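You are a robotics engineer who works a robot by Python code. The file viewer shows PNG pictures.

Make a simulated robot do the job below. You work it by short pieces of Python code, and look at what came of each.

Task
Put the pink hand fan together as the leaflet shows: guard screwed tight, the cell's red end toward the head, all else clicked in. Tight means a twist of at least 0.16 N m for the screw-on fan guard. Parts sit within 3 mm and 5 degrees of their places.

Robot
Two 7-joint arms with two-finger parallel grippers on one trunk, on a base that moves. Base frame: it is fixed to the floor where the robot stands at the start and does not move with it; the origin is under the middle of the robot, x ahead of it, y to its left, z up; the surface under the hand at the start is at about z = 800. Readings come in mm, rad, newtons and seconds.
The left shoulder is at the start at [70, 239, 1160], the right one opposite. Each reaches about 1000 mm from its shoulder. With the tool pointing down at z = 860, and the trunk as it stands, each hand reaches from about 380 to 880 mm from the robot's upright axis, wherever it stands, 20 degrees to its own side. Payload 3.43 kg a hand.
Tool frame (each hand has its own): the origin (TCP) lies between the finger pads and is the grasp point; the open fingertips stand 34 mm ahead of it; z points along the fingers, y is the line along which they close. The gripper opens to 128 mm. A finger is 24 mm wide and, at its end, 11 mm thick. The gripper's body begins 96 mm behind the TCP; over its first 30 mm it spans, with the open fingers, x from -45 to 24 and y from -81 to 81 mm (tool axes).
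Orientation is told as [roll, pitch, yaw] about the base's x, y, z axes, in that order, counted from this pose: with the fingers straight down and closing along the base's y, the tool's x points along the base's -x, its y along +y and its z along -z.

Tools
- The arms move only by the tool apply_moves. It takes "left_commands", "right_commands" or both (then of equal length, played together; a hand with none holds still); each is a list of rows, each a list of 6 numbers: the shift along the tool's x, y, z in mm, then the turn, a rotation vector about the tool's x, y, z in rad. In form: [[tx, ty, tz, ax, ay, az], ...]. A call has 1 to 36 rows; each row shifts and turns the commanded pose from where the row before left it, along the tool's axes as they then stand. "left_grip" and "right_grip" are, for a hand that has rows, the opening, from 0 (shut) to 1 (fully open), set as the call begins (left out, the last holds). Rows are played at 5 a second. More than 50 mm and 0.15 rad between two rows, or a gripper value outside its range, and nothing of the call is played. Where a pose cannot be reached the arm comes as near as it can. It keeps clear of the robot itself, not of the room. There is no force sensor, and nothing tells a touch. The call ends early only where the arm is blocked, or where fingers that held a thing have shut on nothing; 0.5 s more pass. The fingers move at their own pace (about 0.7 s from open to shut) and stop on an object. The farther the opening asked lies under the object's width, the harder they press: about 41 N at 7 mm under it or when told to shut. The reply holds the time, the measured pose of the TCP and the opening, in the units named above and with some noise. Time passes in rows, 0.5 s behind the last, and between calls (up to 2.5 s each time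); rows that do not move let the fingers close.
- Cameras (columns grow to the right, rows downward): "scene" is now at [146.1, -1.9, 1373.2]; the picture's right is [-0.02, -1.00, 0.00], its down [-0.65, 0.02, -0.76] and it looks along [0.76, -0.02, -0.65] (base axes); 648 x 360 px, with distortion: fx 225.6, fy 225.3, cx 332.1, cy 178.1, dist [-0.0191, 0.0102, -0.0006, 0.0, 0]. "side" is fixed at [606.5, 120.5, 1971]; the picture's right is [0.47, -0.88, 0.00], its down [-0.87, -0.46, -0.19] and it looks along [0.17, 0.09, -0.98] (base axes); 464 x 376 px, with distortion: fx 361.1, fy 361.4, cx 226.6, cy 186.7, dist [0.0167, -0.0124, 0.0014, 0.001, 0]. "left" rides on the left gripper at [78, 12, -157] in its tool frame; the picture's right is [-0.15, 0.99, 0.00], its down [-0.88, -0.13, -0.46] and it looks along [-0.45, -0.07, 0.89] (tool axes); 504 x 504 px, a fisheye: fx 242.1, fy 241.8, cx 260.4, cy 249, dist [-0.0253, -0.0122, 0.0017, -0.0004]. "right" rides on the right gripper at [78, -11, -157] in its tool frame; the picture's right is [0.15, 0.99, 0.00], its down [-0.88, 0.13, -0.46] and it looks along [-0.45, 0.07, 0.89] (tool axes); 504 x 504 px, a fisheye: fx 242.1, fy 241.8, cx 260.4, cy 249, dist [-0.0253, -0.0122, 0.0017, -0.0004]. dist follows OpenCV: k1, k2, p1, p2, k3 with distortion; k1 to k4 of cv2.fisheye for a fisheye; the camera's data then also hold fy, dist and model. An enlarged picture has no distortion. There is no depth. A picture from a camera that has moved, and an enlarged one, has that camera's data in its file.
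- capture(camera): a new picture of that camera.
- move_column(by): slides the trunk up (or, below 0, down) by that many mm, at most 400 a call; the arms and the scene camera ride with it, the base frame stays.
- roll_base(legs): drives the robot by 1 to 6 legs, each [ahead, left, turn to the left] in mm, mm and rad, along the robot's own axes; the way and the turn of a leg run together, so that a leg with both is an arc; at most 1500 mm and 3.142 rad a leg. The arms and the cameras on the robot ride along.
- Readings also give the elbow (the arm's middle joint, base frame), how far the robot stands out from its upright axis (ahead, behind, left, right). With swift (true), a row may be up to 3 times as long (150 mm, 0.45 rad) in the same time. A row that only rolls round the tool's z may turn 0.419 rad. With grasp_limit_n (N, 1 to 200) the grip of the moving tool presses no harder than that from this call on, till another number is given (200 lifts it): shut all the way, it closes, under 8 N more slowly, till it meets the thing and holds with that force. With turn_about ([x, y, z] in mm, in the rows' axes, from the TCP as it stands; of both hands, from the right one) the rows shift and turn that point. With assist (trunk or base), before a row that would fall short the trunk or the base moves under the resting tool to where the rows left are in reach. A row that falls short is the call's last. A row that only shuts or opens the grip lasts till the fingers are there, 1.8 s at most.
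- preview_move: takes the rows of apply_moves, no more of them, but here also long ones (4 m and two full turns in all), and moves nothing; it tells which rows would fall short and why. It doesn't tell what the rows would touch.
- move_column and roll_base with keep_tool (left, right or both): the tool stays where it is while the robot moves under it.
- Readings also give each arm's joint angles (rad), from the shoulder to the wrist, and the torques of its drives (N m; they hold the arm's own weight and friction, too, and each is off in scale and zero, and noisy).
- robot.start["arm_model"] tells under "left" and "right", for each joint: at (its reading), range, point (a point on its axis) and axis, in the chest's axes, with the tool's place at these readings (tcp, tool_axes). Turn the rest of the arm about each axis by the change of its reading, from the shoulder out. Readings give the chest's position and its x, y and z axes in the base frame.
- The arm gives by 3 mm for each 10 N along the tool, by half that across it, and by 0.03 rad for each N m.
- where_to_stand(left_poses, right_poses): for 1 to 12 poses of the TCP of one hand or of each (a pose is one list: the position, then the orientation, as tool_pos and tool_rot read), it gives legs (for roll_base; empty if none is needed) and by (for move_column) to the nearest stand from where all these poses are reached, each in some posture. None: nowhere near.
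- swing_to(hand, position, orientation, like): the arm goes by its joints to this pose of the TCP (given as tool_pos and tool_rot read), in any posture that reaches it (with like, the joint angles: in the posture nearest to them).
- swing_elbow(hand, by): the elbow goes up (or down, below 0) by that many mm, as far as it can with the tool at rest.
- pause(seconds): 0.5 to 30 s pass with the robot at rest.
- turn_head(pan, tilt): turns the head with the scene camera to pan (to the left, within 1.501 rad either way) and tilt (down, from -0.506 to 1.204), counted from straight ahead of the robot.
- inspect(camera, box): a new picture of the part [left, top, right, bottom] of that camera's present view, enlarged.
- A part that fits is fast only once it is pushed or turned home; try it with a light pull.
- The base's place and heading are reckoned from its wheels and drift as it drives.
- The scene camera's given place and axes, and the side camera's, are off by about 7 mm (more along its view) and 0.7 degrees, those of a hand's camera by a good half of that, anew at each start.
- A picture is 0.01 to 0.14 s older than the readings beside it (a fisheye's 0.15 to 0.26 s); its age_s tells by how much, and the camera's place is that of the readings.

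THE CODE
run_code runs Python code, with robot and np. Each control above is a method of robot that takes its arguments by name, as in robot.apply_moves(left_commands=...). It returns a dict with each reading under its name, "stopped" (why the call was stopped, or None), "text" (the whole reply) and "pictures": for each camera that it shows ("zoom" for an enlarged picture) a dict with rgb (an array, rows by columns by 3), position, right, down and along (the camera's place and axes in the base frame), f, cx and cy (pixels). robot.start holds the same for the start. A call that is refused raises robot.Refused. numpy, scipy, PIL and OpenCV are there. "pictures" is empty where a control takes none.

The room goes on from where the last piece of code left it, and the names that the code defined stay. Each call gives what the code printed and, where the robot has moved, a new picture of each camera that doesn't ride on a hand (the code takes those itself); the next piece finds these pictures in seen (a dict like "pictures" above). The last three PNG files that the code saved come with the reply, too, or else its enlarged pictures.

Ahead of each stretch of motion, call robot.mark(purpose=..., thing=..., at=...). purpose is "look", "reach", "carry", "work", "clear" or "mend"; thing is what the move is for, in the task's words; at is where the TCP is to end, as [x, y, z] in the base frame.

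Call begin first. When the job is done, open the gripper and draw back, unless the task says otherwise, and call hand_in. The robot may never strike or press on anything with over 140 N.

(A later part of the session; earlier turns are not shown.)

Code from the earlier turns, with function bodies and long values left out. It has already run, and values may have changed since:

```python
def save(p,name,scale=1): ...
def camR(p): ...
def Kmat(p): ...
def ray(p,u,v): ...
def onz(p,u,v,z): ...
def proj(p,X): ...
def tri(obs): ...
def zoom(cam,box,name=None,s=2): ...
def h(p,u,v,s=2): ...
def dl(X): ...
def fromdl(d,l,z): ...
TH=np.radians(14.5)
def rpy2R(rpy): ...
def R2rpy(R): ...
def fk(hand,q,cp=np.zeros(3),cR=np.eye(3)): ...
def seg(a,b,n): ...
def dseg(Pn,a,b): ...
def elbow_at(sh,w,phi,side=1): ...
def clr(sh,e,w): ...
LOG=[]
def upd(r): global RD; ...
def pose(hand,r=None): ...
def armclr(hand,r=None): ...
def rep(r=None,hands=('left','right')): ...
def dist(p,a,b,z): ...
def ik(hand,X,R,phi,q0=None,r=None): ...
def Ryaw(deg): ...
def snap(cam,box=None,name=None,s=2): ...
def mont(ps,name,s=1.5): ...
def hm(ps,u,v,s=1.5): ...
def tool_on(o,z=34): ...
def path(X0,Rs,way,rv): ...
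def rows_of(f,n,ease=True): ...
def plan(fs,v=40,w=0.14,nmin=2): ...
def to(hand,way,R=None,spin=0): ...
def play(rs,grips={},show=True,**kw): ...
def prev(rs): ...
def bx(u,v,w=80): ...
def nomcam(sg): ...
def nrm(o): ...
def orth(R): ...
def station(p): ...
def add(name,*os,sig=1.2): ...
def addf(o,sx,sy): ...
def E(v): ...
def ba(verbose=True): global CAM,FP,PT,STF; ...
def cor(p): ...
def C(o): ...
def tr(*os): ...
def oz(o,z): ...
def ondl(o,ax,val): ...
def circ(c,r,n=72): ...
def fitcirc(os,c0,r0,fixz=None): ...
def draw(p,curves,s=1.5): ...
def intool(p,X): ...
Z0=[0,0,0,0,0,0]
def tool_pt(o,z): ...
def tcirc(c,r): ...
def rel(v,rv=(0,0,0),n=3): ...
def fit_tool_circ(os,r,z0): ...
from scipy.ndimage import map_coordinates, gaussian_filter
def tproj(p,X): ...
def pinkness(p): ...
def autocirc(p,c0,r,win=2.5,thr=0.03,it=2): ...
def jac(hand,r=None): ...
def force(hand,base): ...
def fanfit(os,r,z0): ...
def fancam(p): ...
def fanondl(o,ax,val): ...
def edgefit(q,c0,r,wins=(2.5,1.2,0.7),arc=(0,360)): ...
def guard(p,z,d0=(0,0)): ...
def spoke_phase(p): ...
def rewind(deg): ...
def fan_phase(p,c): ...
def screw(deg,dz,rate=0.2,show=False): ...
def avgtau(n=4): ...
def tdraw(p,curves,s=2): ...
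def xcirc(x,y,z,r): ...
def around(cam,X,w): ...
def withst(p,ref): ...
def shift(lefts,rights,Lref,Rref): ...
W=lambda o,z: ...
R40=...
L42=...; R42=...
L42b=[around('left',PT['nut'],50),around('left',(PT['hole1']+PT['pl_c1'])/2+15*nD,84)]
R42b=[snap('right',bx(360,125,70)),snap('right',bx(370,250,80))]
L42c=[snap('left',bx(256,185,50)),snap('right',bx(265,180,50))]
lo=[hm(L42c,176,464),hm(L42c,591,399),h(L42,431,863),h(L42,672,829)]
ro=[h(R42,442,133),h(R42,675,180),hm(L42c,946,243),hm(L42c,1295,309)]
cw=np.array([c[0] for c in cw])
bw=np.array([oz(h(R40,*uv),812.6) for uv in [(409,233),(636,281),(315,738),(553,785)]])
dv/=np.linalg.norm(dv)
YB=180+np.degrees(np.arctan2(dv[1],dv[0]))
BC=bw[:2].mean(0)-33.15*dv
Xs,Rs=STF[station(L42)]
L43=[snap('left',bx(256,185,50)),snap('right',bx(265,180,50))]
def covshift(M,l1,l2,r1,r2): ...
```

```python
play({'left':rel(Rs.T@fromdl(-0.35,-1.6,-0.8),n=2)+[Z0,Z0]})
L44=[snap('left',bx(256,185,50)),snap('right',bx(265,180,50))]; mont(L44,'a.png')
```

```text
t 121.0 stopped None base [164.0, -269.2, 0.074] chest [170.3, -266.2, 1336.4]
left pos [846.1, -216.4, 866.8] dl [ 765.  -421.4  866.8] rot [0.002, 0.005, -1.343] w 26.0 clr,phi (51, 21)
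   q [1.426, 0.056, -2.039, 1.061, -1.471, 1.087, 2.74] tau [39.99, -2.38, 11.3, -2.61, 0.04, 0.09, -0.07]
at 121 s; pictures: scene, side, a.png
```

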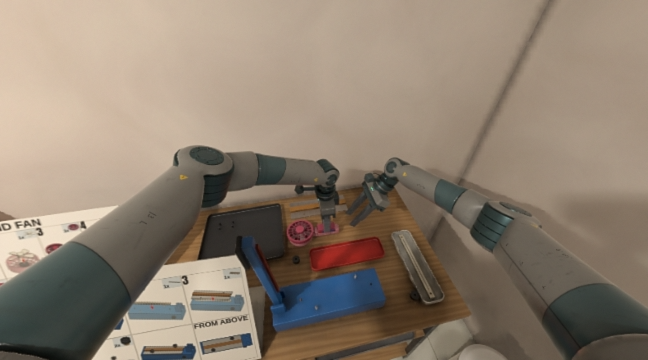

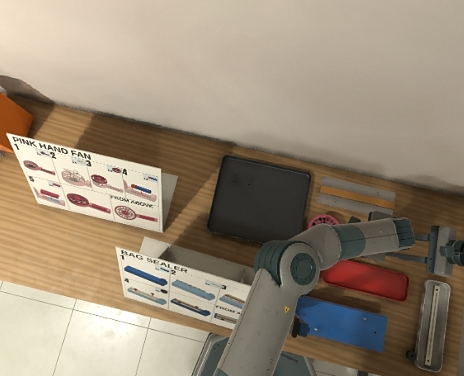

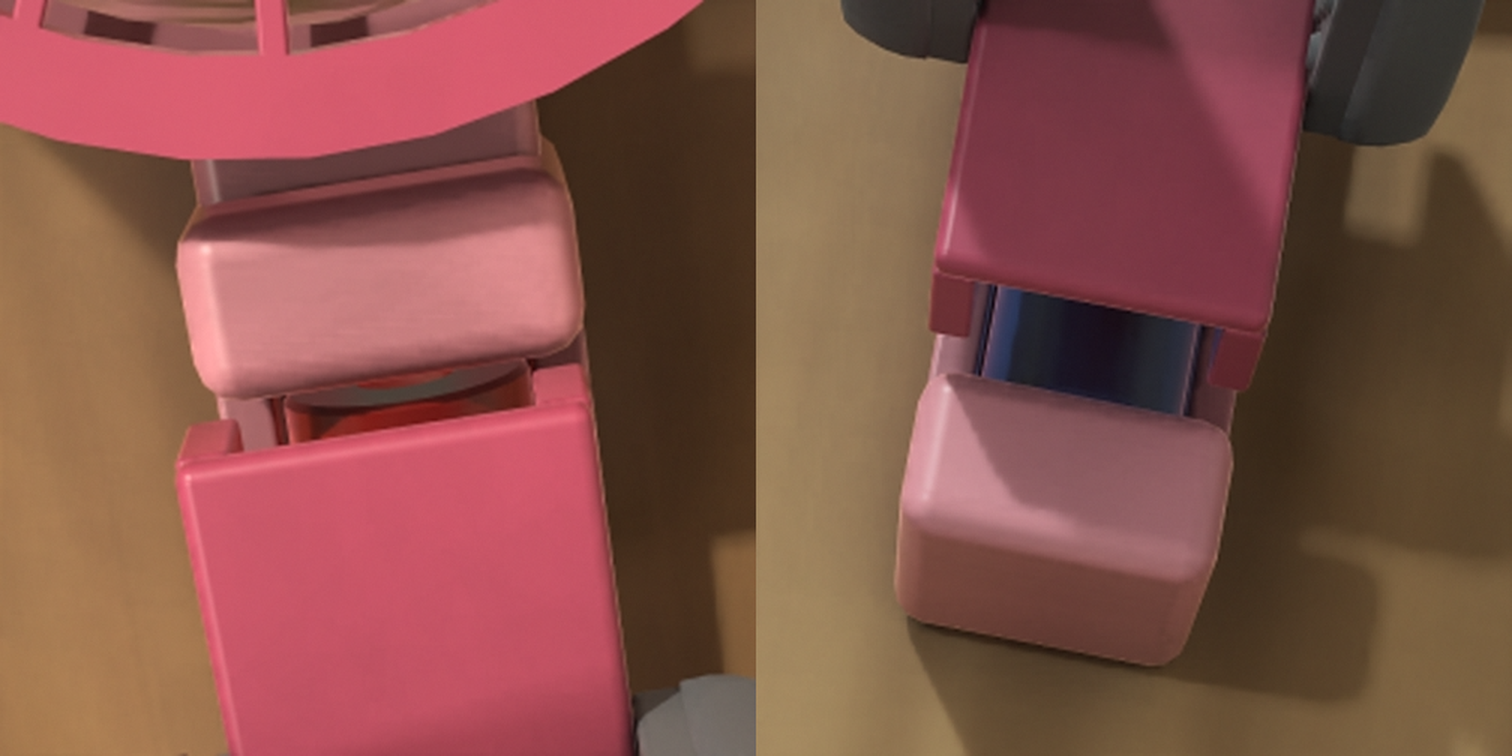

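```python
t=covshift(L44,(203,251),(550,93),(928,330),(1248,390)); off=np.array([765.3,-420.0])-(cw.mean(0)+t)[:2]; print(off)
tb=np.mean([l['left_joint torques'] for l in LOG[-3:]],0)
if np.abs(off).max()<1:
    play({'left':[list(map(float,np.r_[Rs.T@fromdl(0.6*off[0],0.6*off[1],-1),0,0,0]))]+rel(Rs.T@fromdl(0,0,-8),n=4)+[Z0,Z0]}); print('F',force('left',tb))
    L45=[snap('left',bx(256,185,50)),snap('right',bx(265,180,50))]; mont(L45,'a.png'); A5=zoom('scene',[305,215,350,241],'c.png')
```

```text
shift [-0.94  2.35 -8.88] [-1.  -0.4  1.9  0.2  0.9 -0.5  0.4  0.4]
cover [ 764.731 -418.979  838.966]
[ 0.569 -1.021]
at 121 s; pictures: none, as the robot has not moved
```

```python
play({'left':[list(map(float,np.r_[Rs.T@fromdl(0.4,-0.8,-0.3),0,0,0])),Z0]+rel(Rs.T@fromdl(0,0,-7),n=4)+[Z0,Z0]}); print('F',force('left',tb))
L45=[snap('left',bx(256,185,50)),snap('right',bx(265,180,50))]; mont(L45,'a.png'); A5=zoom('scene',[305,215,350,241],'c.png')
```

```text
t 122.7 stopped None base [164.0, -269.1, 0.074] chest [169.4, -265.9, 1336.2]
left pos [847.2, -217.0, 864.3] dl [ 765.9 -422.2  864.3] rot [0.002, -0.006, -1.342] w 26.0 clr,phi (49, 21)
   q [1.419, 0.056, -2.033, 1.051, -1.471, 1.079, 2.73] tau [31.6, -0.63, 7.78, -1.2, -0.15, -0.04, -0.04]
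F [-0.6  0.2 14.1]
at 123 s; pictures: scene, side, a.png, c.png
```

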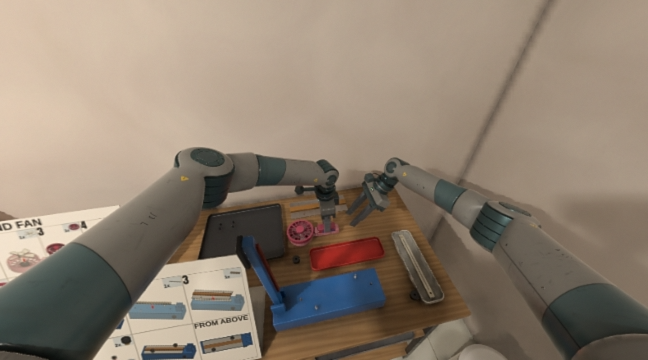

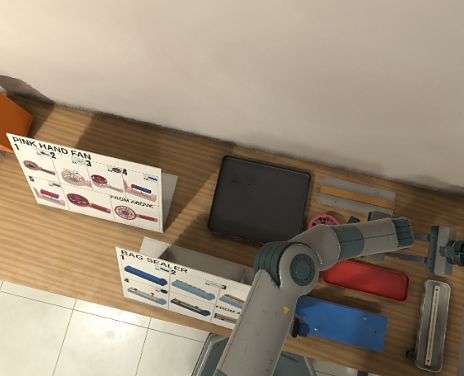

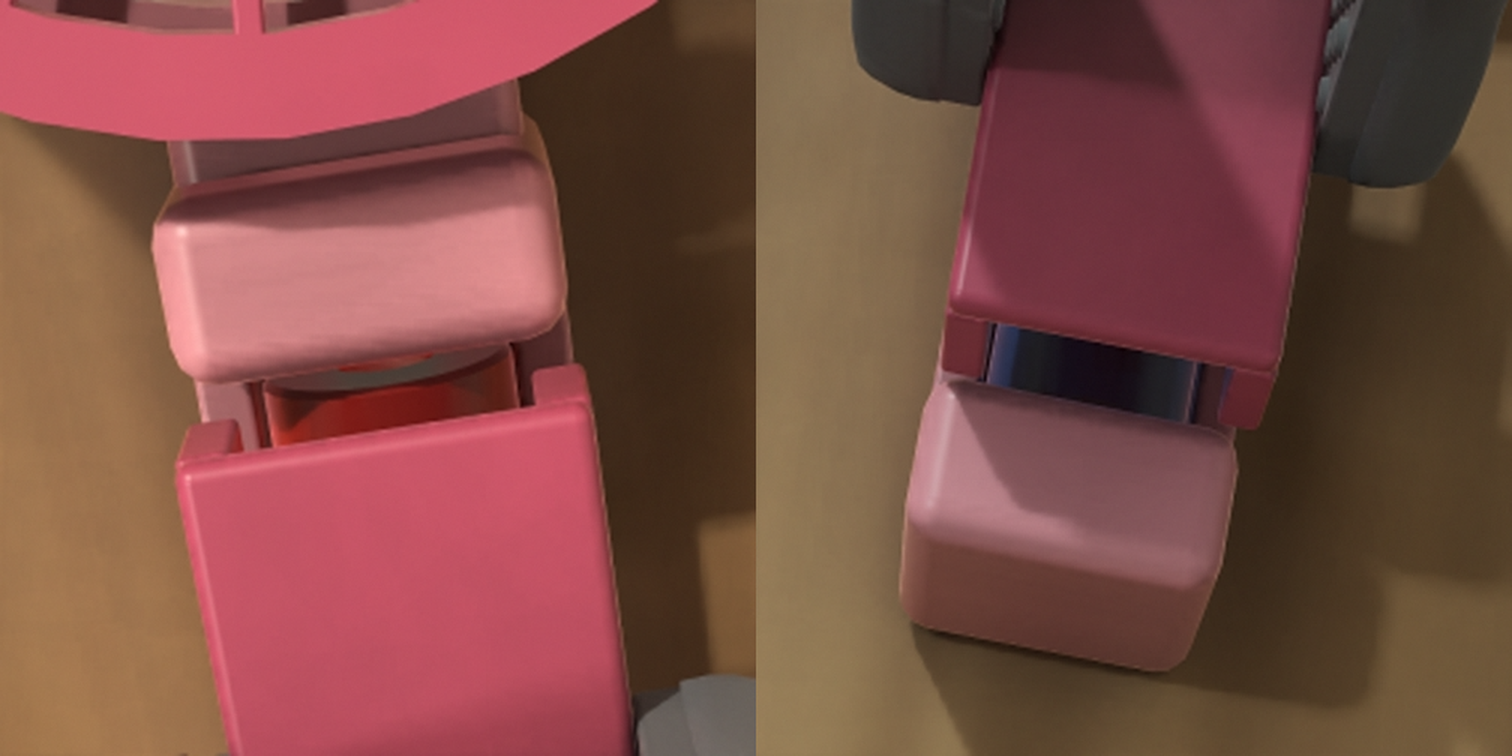

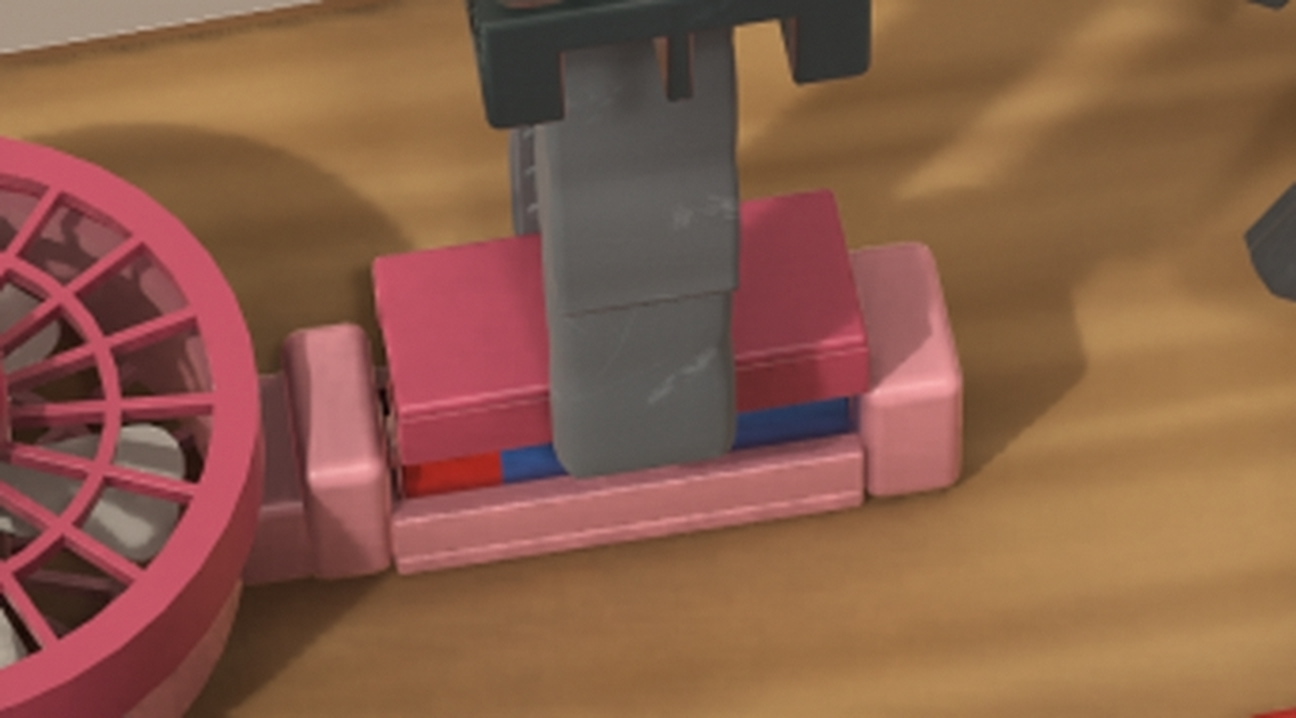

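```python
t=covshift(L45,(180,231),(530,68),(941-4,371-5),(1260-4,430-5))
robot.mark(purpose='mend',thing='cell cover caught on the end block',at=fromdl(765.3,-420,862).round().tolist())
play({'left':[[0,0,-3.2,0,0,0],[0.7,-0.35,0,0,0,0],[0.7,-0.35,0,0,0,0],Z0,Z0,Z0]}); print('F',force('left',tb))
L46=[snap('left',bx(256,185,50)),snap('right',bx(265,180,50))]; mont(L46,'a.png'); A5=zoom('scene',[305,215,350,241],'c.png')
```

```text
shift [  0.12   0.47 -11.18] [-2.1 -0.7  1.3  0.4  0.5 -0.9 -1.1  0.2]
cover [ 765.8   -420.858  836.667]
t 124.0 stopped None base [164.1, -269.2, 0.074] chest [170.4, -266.6, 1336.7]
left pos [844.9, -214.3, 862.7] dl [ 764.3 -419.   862.7] rot [0.003, 0.005, -1.345] w 26.0 clr,phi (49, 21)
   q [1.421, 0.056, -2.04, 1.059, -1.475, 1.082, 2.74] tau [40.96, -0.9, 10.59, -1.51, -0.06, 0.09, -0.01]
F [-0.  -0.4 -0.1]
at 124 s; pictures: scene, side, a.png, c.png
```

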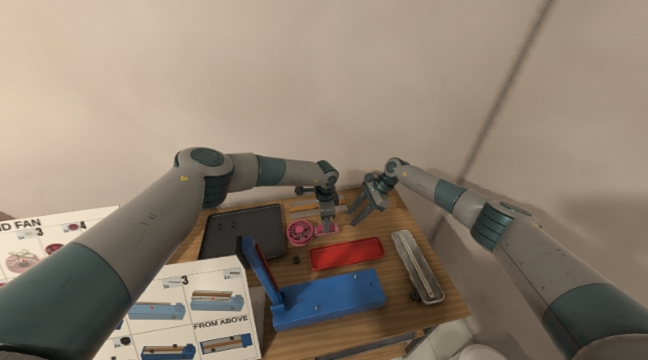

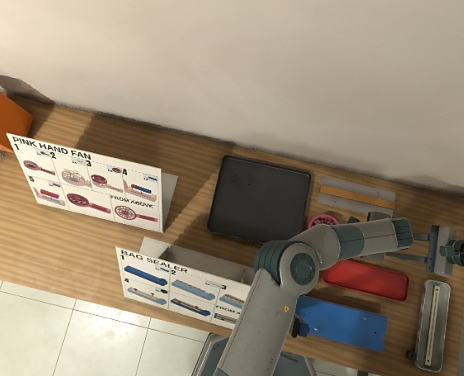

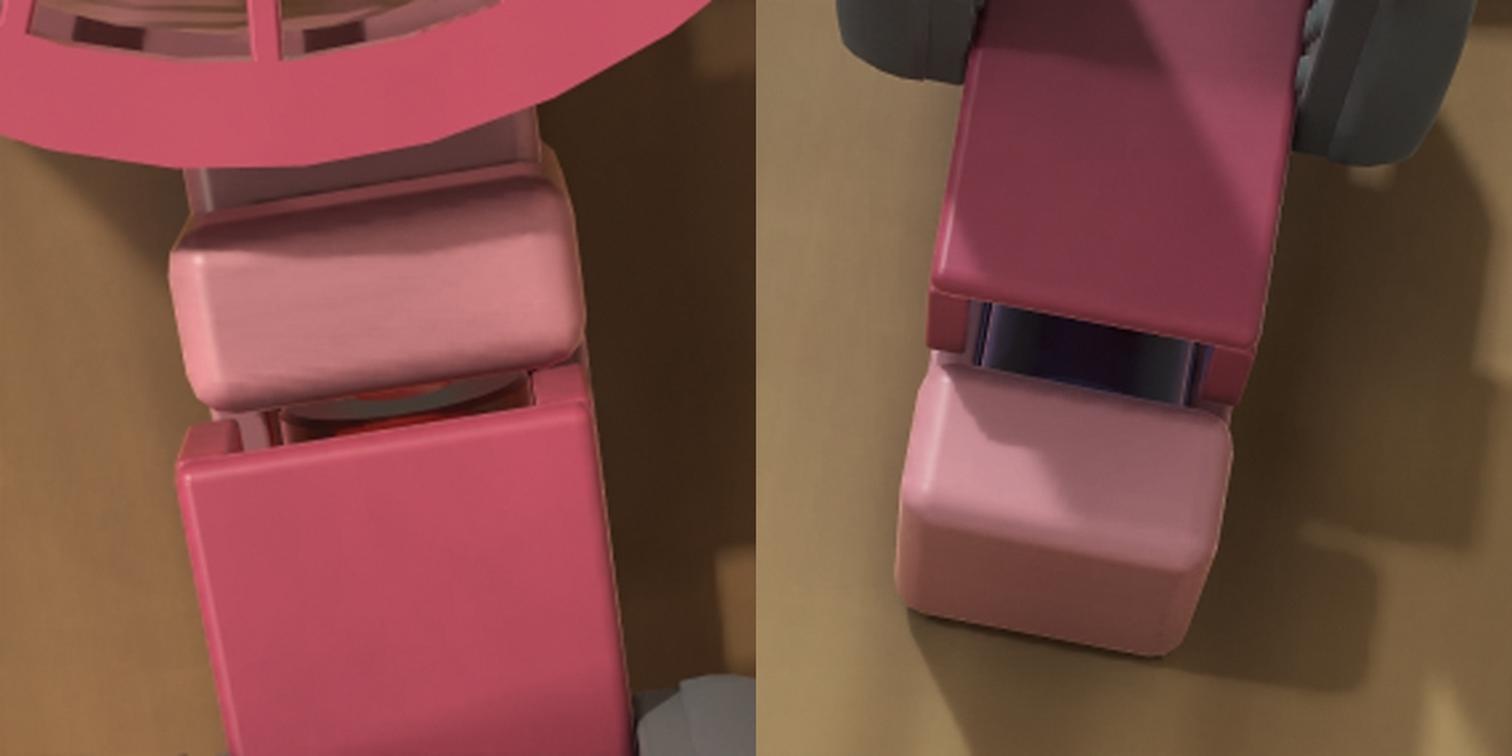

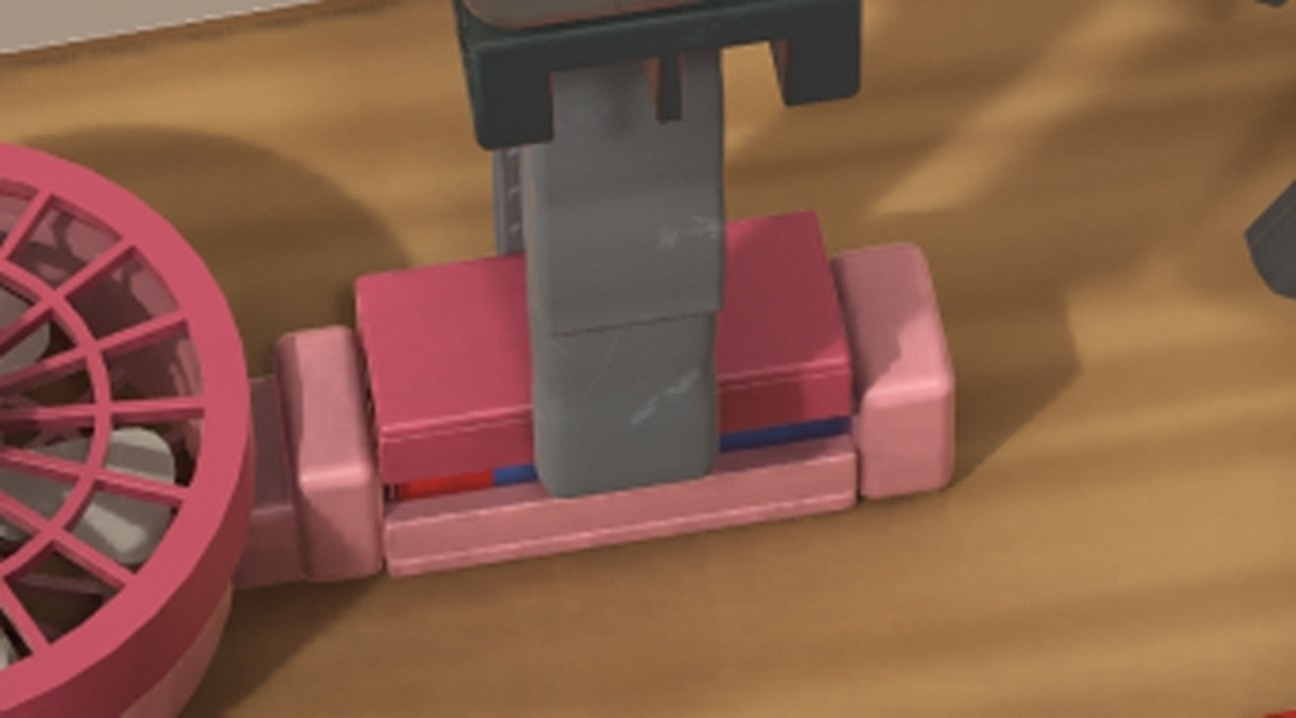

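```python
robot.mark(purpose='work',thing='press the cell cover home',at=fromdl(765,-419.3,852).round().tolist())
play({'left':rel([0,0.45,11],n=6)+[Z0,Z0]}); print('F',force('left',tb))
L47=[snap('left',bx(256,185,50)),snap('right',bx(265,180,50))]; mont(L47,'a.png'); A5=zoom('scene',[305,215,350,241],'c.png')
```

```text
t 125.7 stopped None base [164.0, -269.1, 0.074] chest [169.1, -265.3, 1335.2]
left pos [847.6, -215.4, 851.6] dl [ 766.7 -420.8  851.6] rot [0.001, 0.002, -1.346] w 26.0 clr,phi (41, 21)
   q [1.4, 0.047, -2.04, 1.03, -1.477, 1.073, 2.721] tau [37.14, -2.35, 10.0, -2.2, 0.0, -0.04, -0.11]
F [-0.1  0.3  5. ]
at 126 s; pictures: scene, side, a.png, c.png
```

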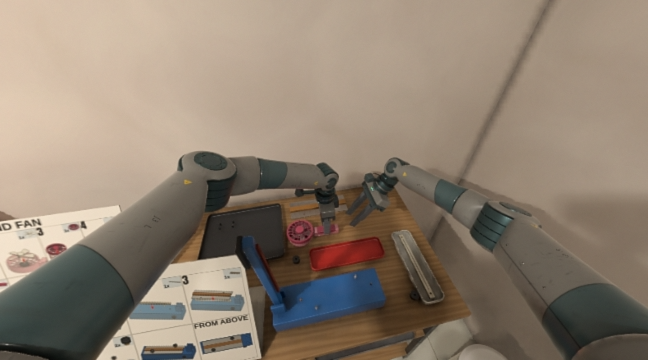

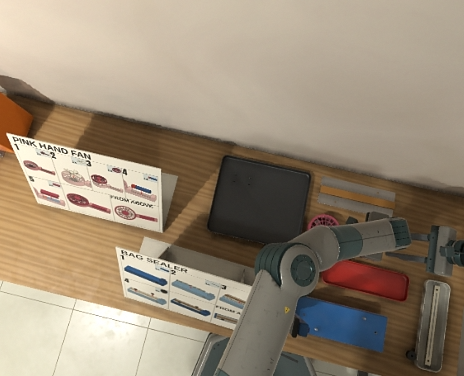

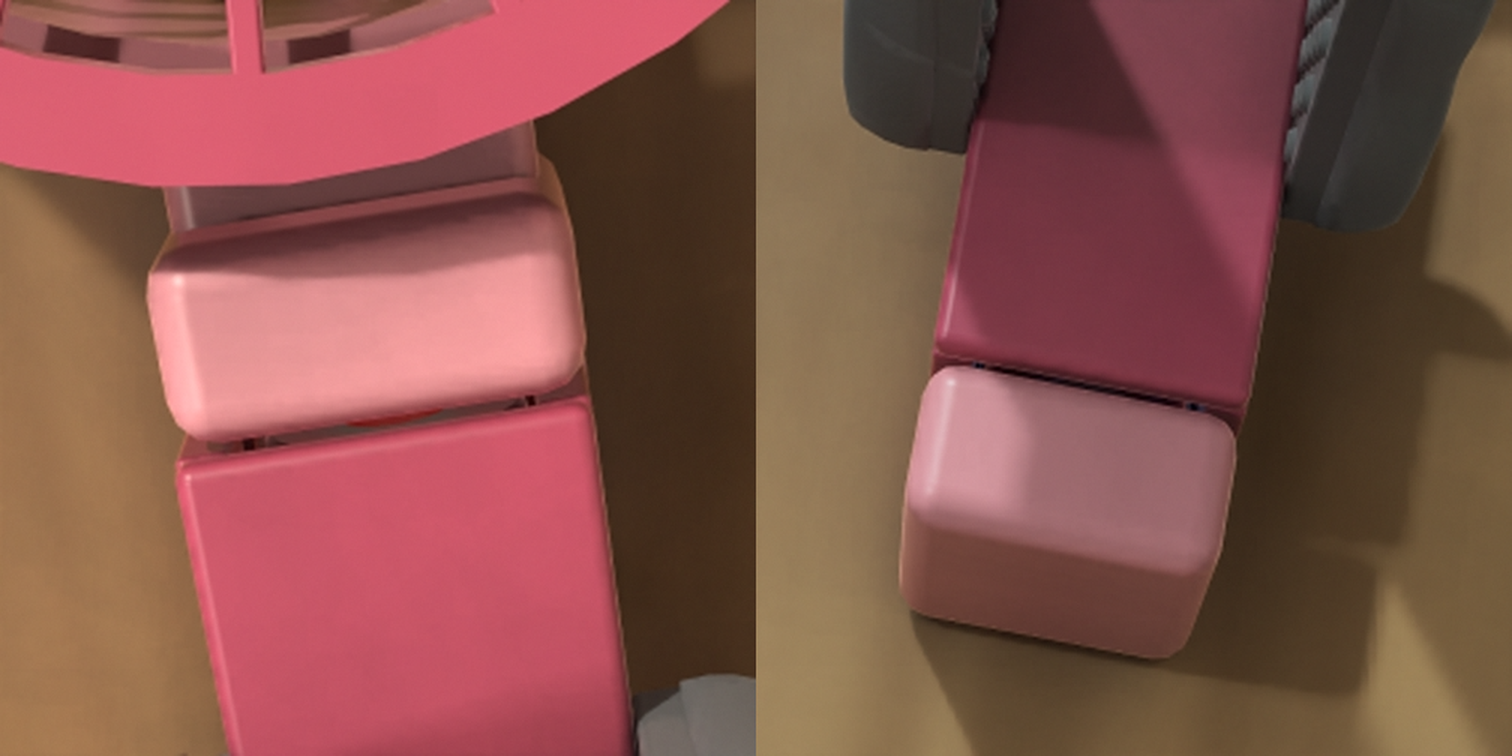

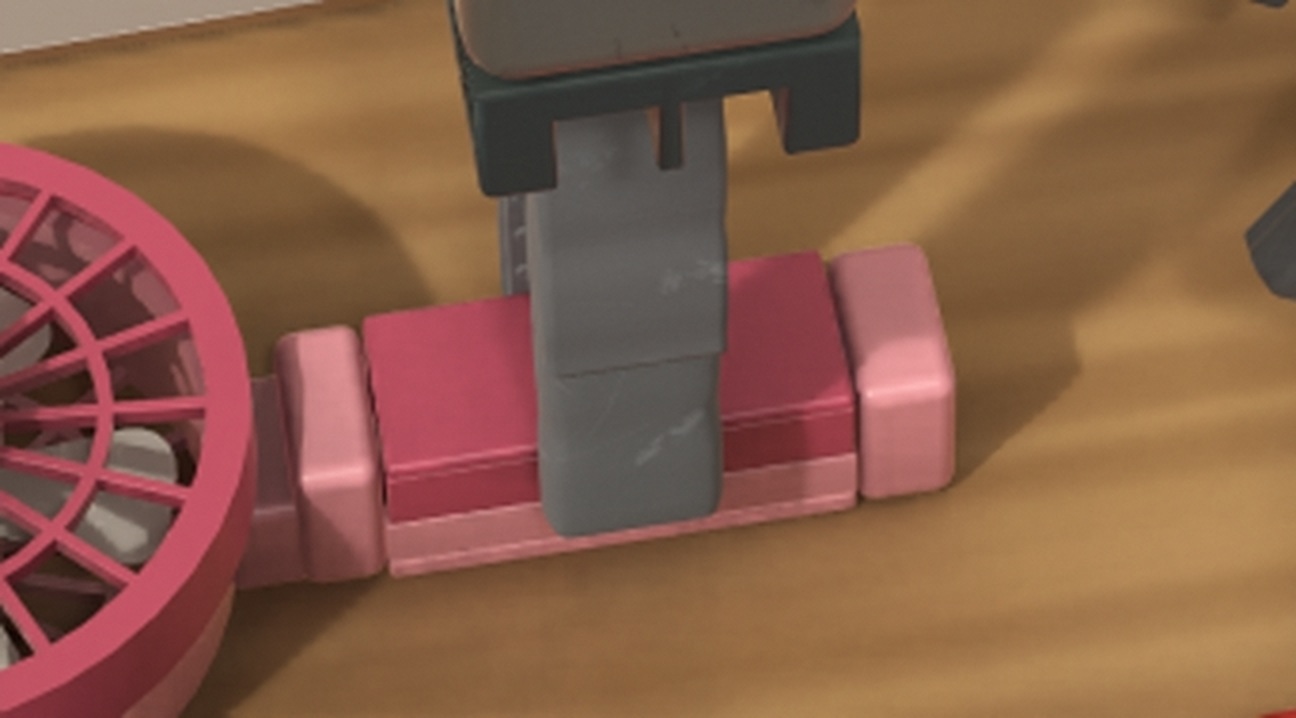

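```python
play({'left':rel([0,0,9.5],n=5)+[Z0,Z0]}); print('F',force('left',tb))
L48=[snap('left',bx(256,185,50)),snap('right',bx(265,180,50))]; mont(L48,'a.png'); A5=zoom('scene',[305,215,350,241],'c.png')
```

```text
t 127.2 stopped None base [164.0, -269.1, 0.074] chest [165.1, -266.3, 1336.4]
left pos [847.7, -215.4, 851.6] dl [ 766.8 -420.8  851.6] rot [-0.001, 0.002, -1.345] w 26.0 clr,phi (39, 21)
   q [1.395, 0.042, -2.037, 1.011, -1.471, 1.077, 2.707] tau [26.0, -1.2, 4.78, -2.2, -0.63, -0.91, 0.06]
F [-3.9  2.2 26.9]
at 127 s; pictures: scene, side, a.png, c.png
```

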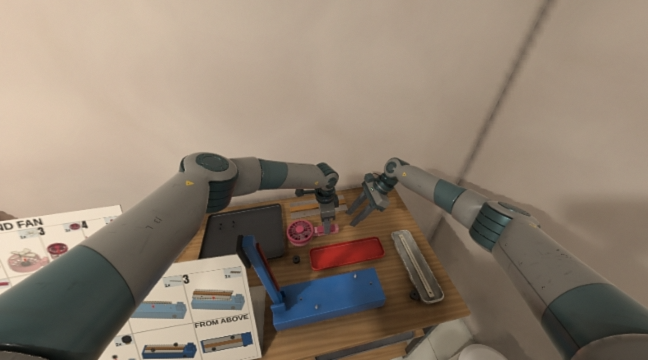

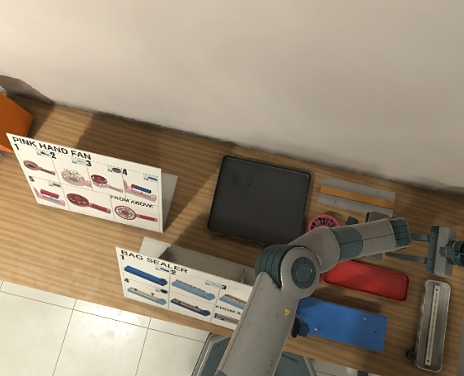

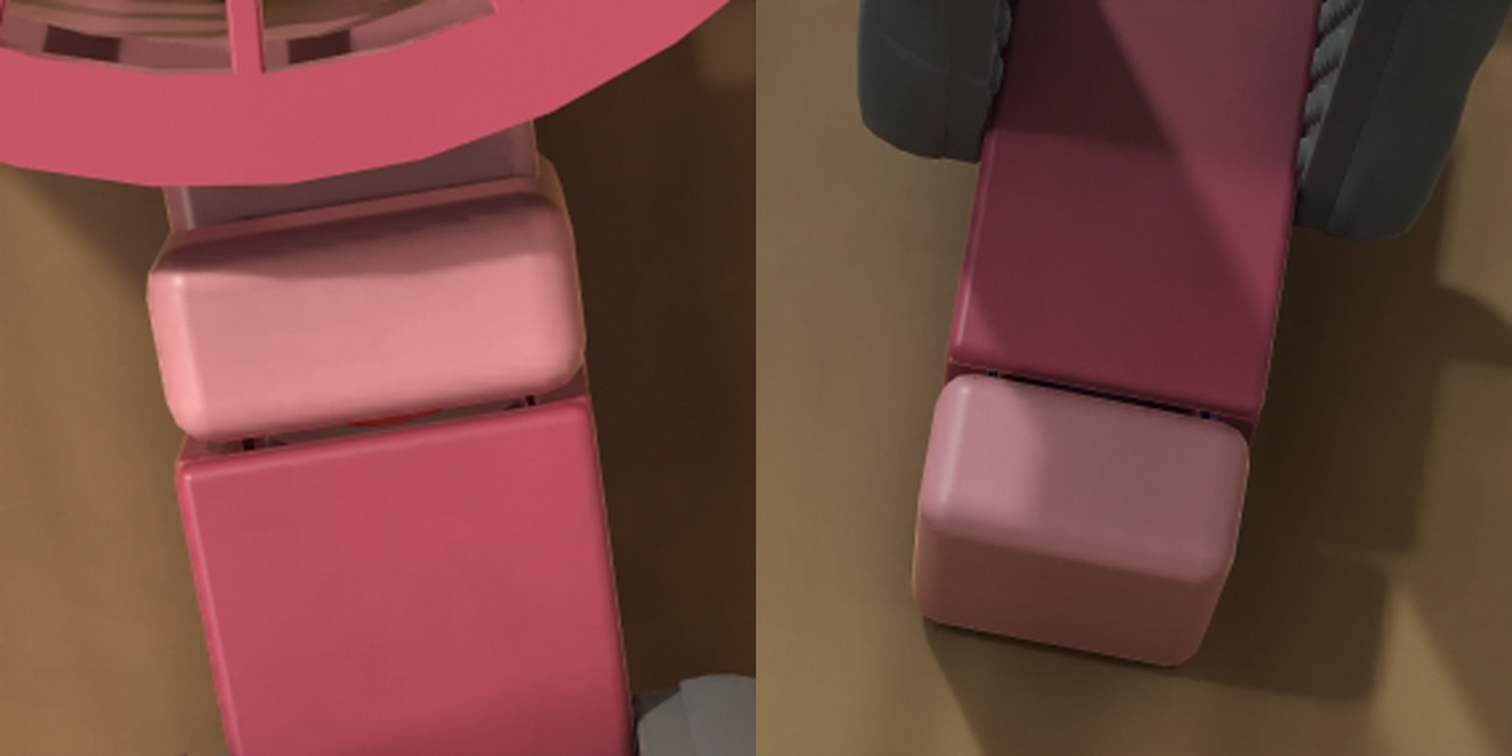

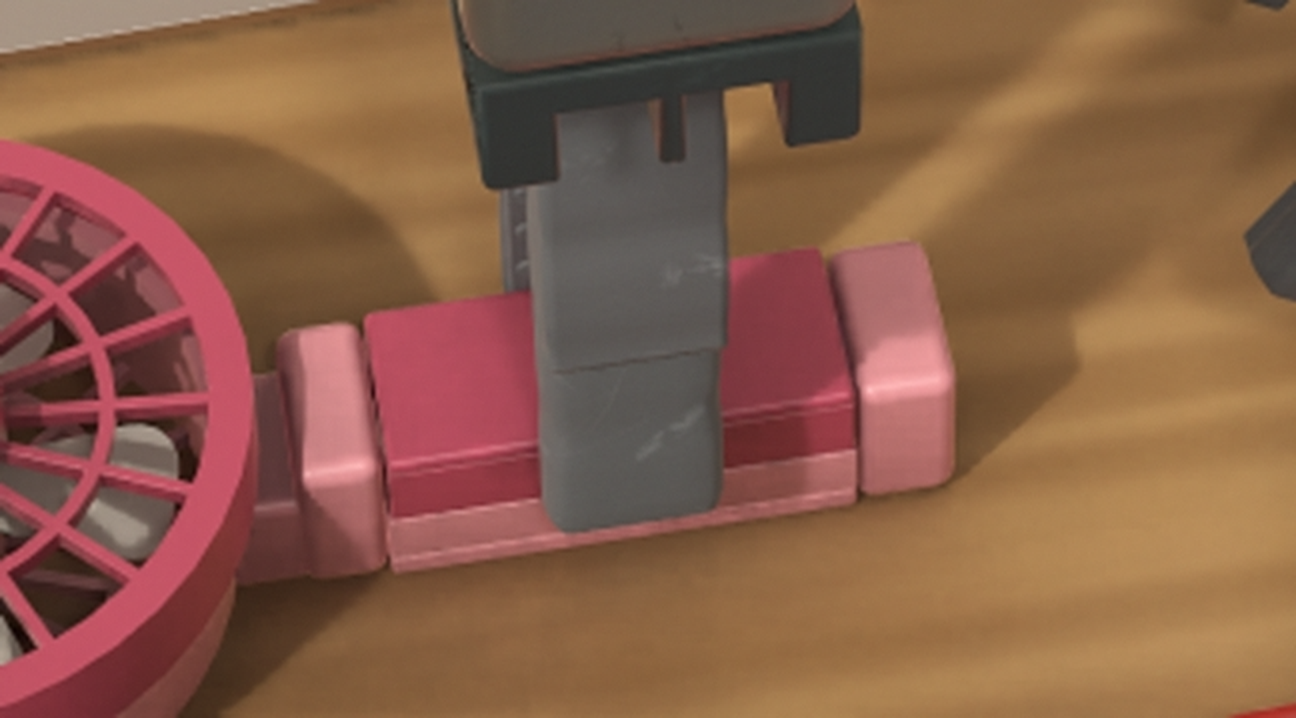

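```python
robot.mark(purpose='work',thing='light pull on the cell cover',at=fromdl(766,-420,856).round().tolist())
play({'left':rel([0,0,-15],n=4)+[Z0,Z0]}); print('F',force('left',tb))
L49=[snap('left',bx(256,185,50)),snap('right',bx(265,180,50))]; mont(L49,'a.png'); A5=zoom('scene',[305,215,350,241],'c.png')
```

```text
t 128.5 stopped None base [164.1, -269.2, 0.074] chest [169.5, -266.6, 1335.9]
left pos [845.7, -214.9, 856.1] dl [ 765.  -419.8  856.1] rot [0.003, 0.003, -1.346] w 26.0 clr,phi (44, 21)
   q [1.408, 0.052, -2.039, 1.045, -1.48, 1.077, 2.733] tau [41.94, -1.71, 11.7, -2.4, 0.03, 0.2, -0.07]
F [ 0.4 -0.6 -3.1]
at 129 s; pictures: scene, side, a.png, c.png
```

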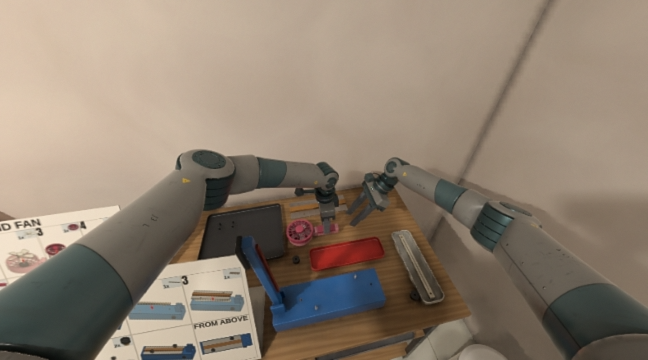

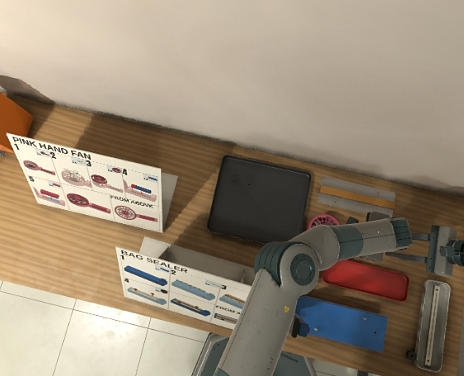

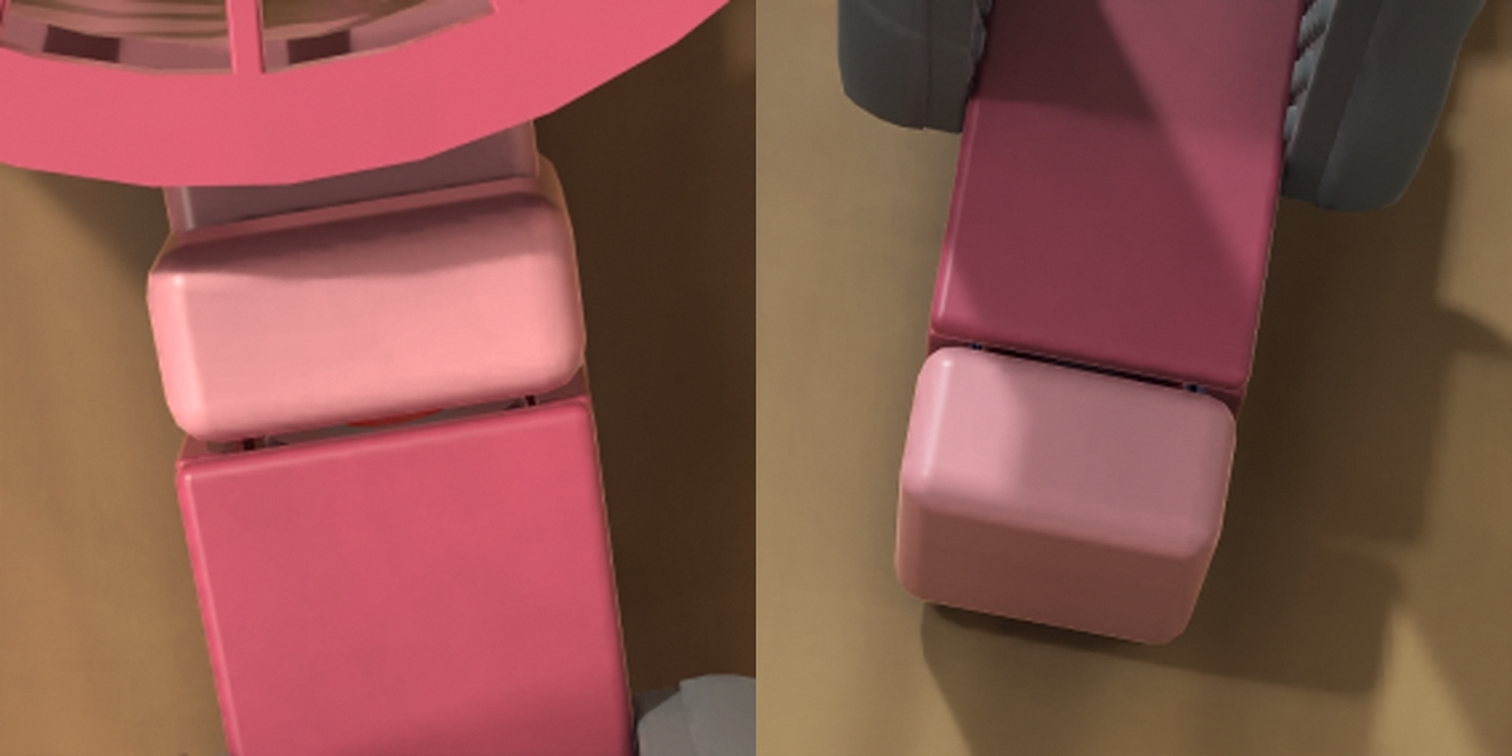

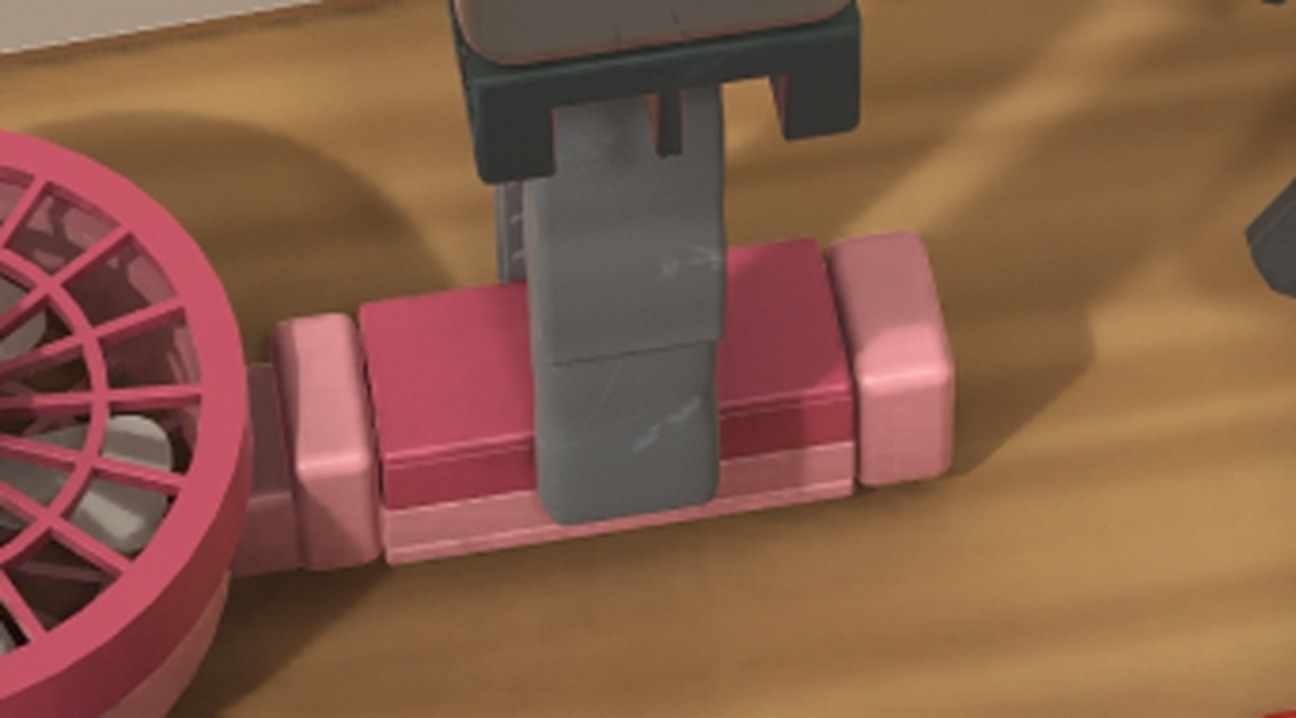

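```python
robot.mark(purpose='clear',thing='assembled fan',at=fromdl(745,-380,1000).round().tolist())
play({'left':rel([0,0,4.6],n=2)},show=False)
play({'left':[Z0]},{'left':70})
XR,_=pose('right')
rs=plan({'left':to('left',[fromdl(764,-419,905),fromdl(745,-380,1000)]),'right':to('right',[XR+fromdl(-30,-40,110)])},v=32)
for k in rs: rs[k]+=[Z0]
if RD['left_grip_width']>50 and prev(rs):
    play(rs)
    F1=zoom('scene',[275,205,355,252],'a.png'); F2=snap('right',None,'b.png'); F3=snap('left',None,'c.png')
```

```text
t 130.6 stopped None base [164.0, -269.2, 0.074] chest [169.5, -266.6, 1336.0]
left pos [846.2, -215.4, 852.1] dl [ 765.3 -420.4  852.1] rot [-0.002, 0.003, -1.348] w 70.6 clr,phi (41, 21)
   q [1.4, 0.049, -2.037, 1.03, -1.478, 1.075, 2.714] tau [39.55, -2.29, 10.78, -1.86, -0.02, 0.09, -0.03]
every row is in reach
t 132.5 stopped None base [164.0, -269.1, 0.074] chest [169.6, -265.6, 1334.6]
left pos [814.8, -181.3, 999.5] dl [ 743.5 -379.5  999.5] rot [0.006, 0.001, -1.349] w 70.6 clr,phi (149, 23)
   q [1.674, 0.229, -2.012, 1.438, -1.414, 1.171, 2.873] tau [38.71, -0.08, 12.81, -3.2, 0.04, 0.15, -0.1]
right pos [861.3, -371.2, 987.2] dl [ 740.9 -575.   987.2] rot [0.001, 0.609, -1.312] w 46.2 clr,phi (430, -15)
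   q [1.157, 0.611, -1.223, 1.285, -1.358, 1.319, -1.211] tau [27.24, 3.63, 8.04, 1.15, 0.62, -0.32, 0.18]
at 133 s; pictures: scene, side, a.png, b.png, c.png
```

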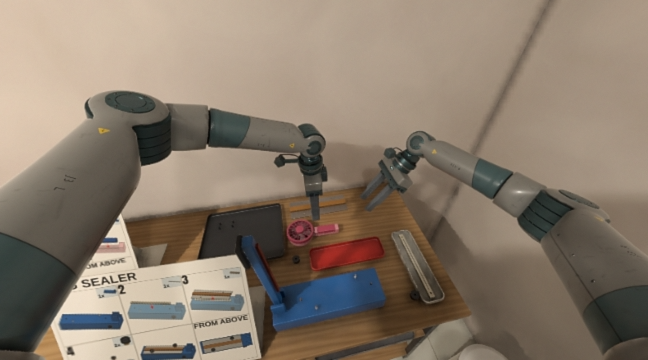

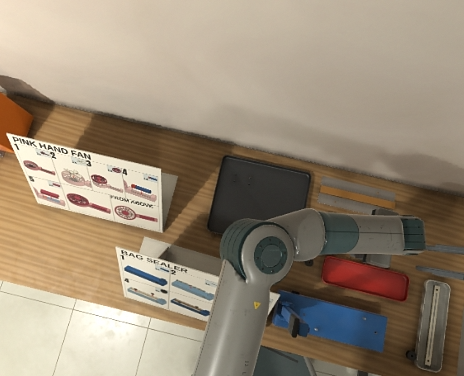

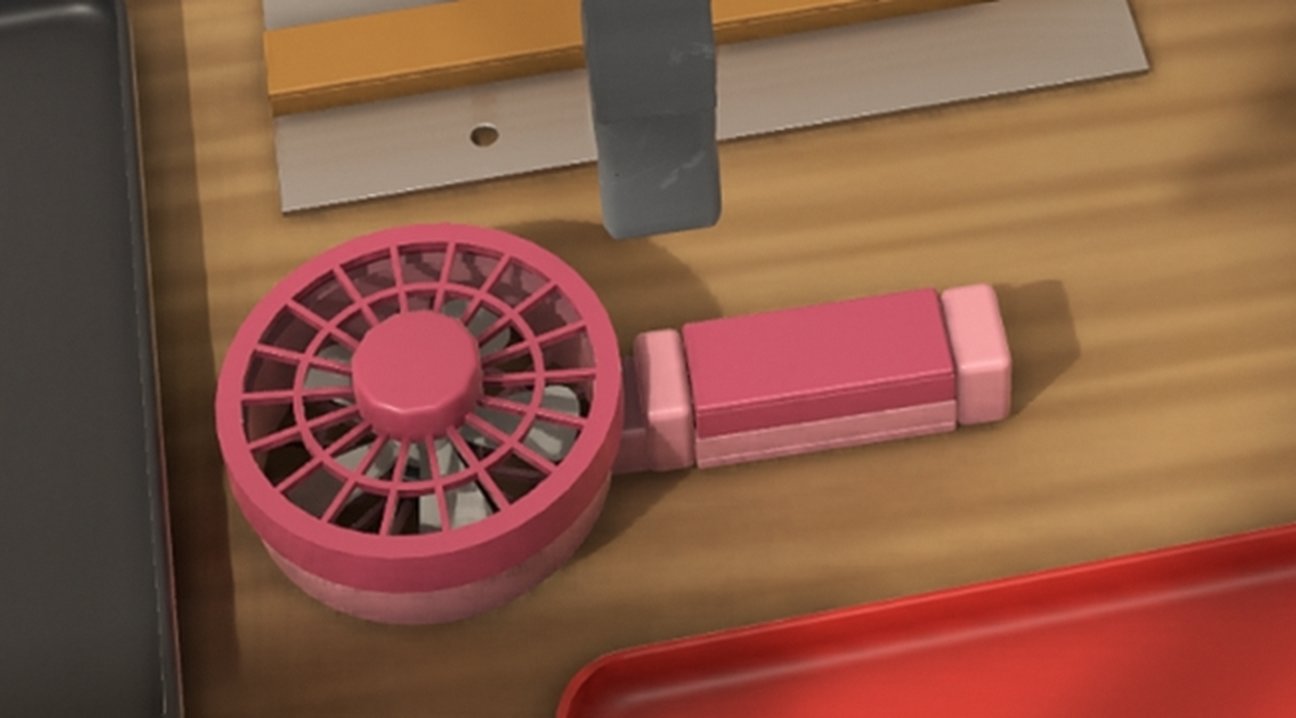

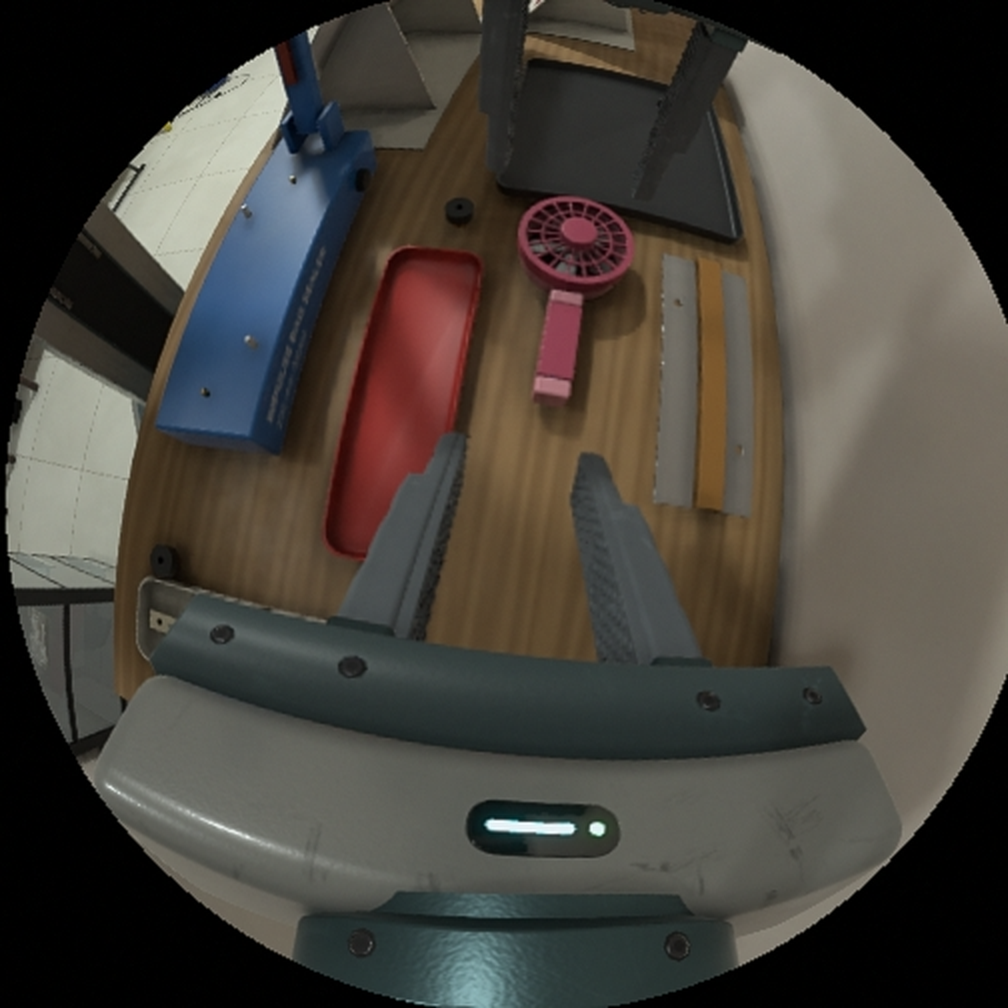

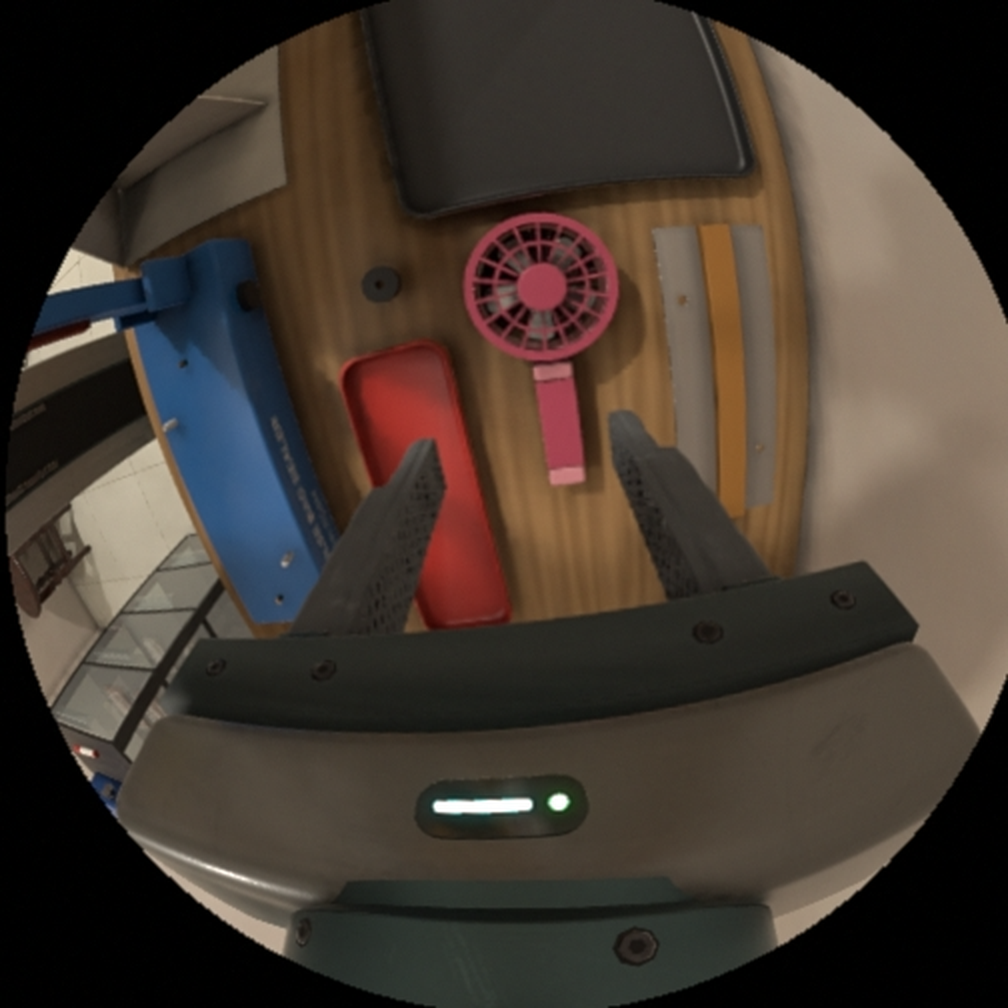

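```python
F4=snap('left',bx(274,175,150),'a.png'); q=cor(F4)
c,n,m=edgefit(q,fromdl(768,-319.5,834.3),50); print(dl(c),n,m)
a=F4['rgb'].astype(float); g_=gaussian_filter(a[...,0]-a[...,1],0.7); t=np.radians(np.arange(0,360,.25)); v=0
for r in (33,36,39):
    uv=proj(q,c+np.stack([r*np.cos(t),r*np.sin(t),0*t],1)); v=v+map_coordinates(g_,[uv[:,1],uv[:,0]],order=1)
print('spoke phase now',np.degrees(np.angle(((v-v.mean())*np.exp(18j*t)).sum()))/18,'when tightened 1.94; body turned since by about',np.degrees(-1.348-TH)+90-0.4)
```

```text
[ 767.591 -319.192  834.495] 240 0.05
spoke phase now -2.2692204836462877 when tightened 1.94; body turned since by about -2.1347107836349806
at 133 s; pictures: a.png
```

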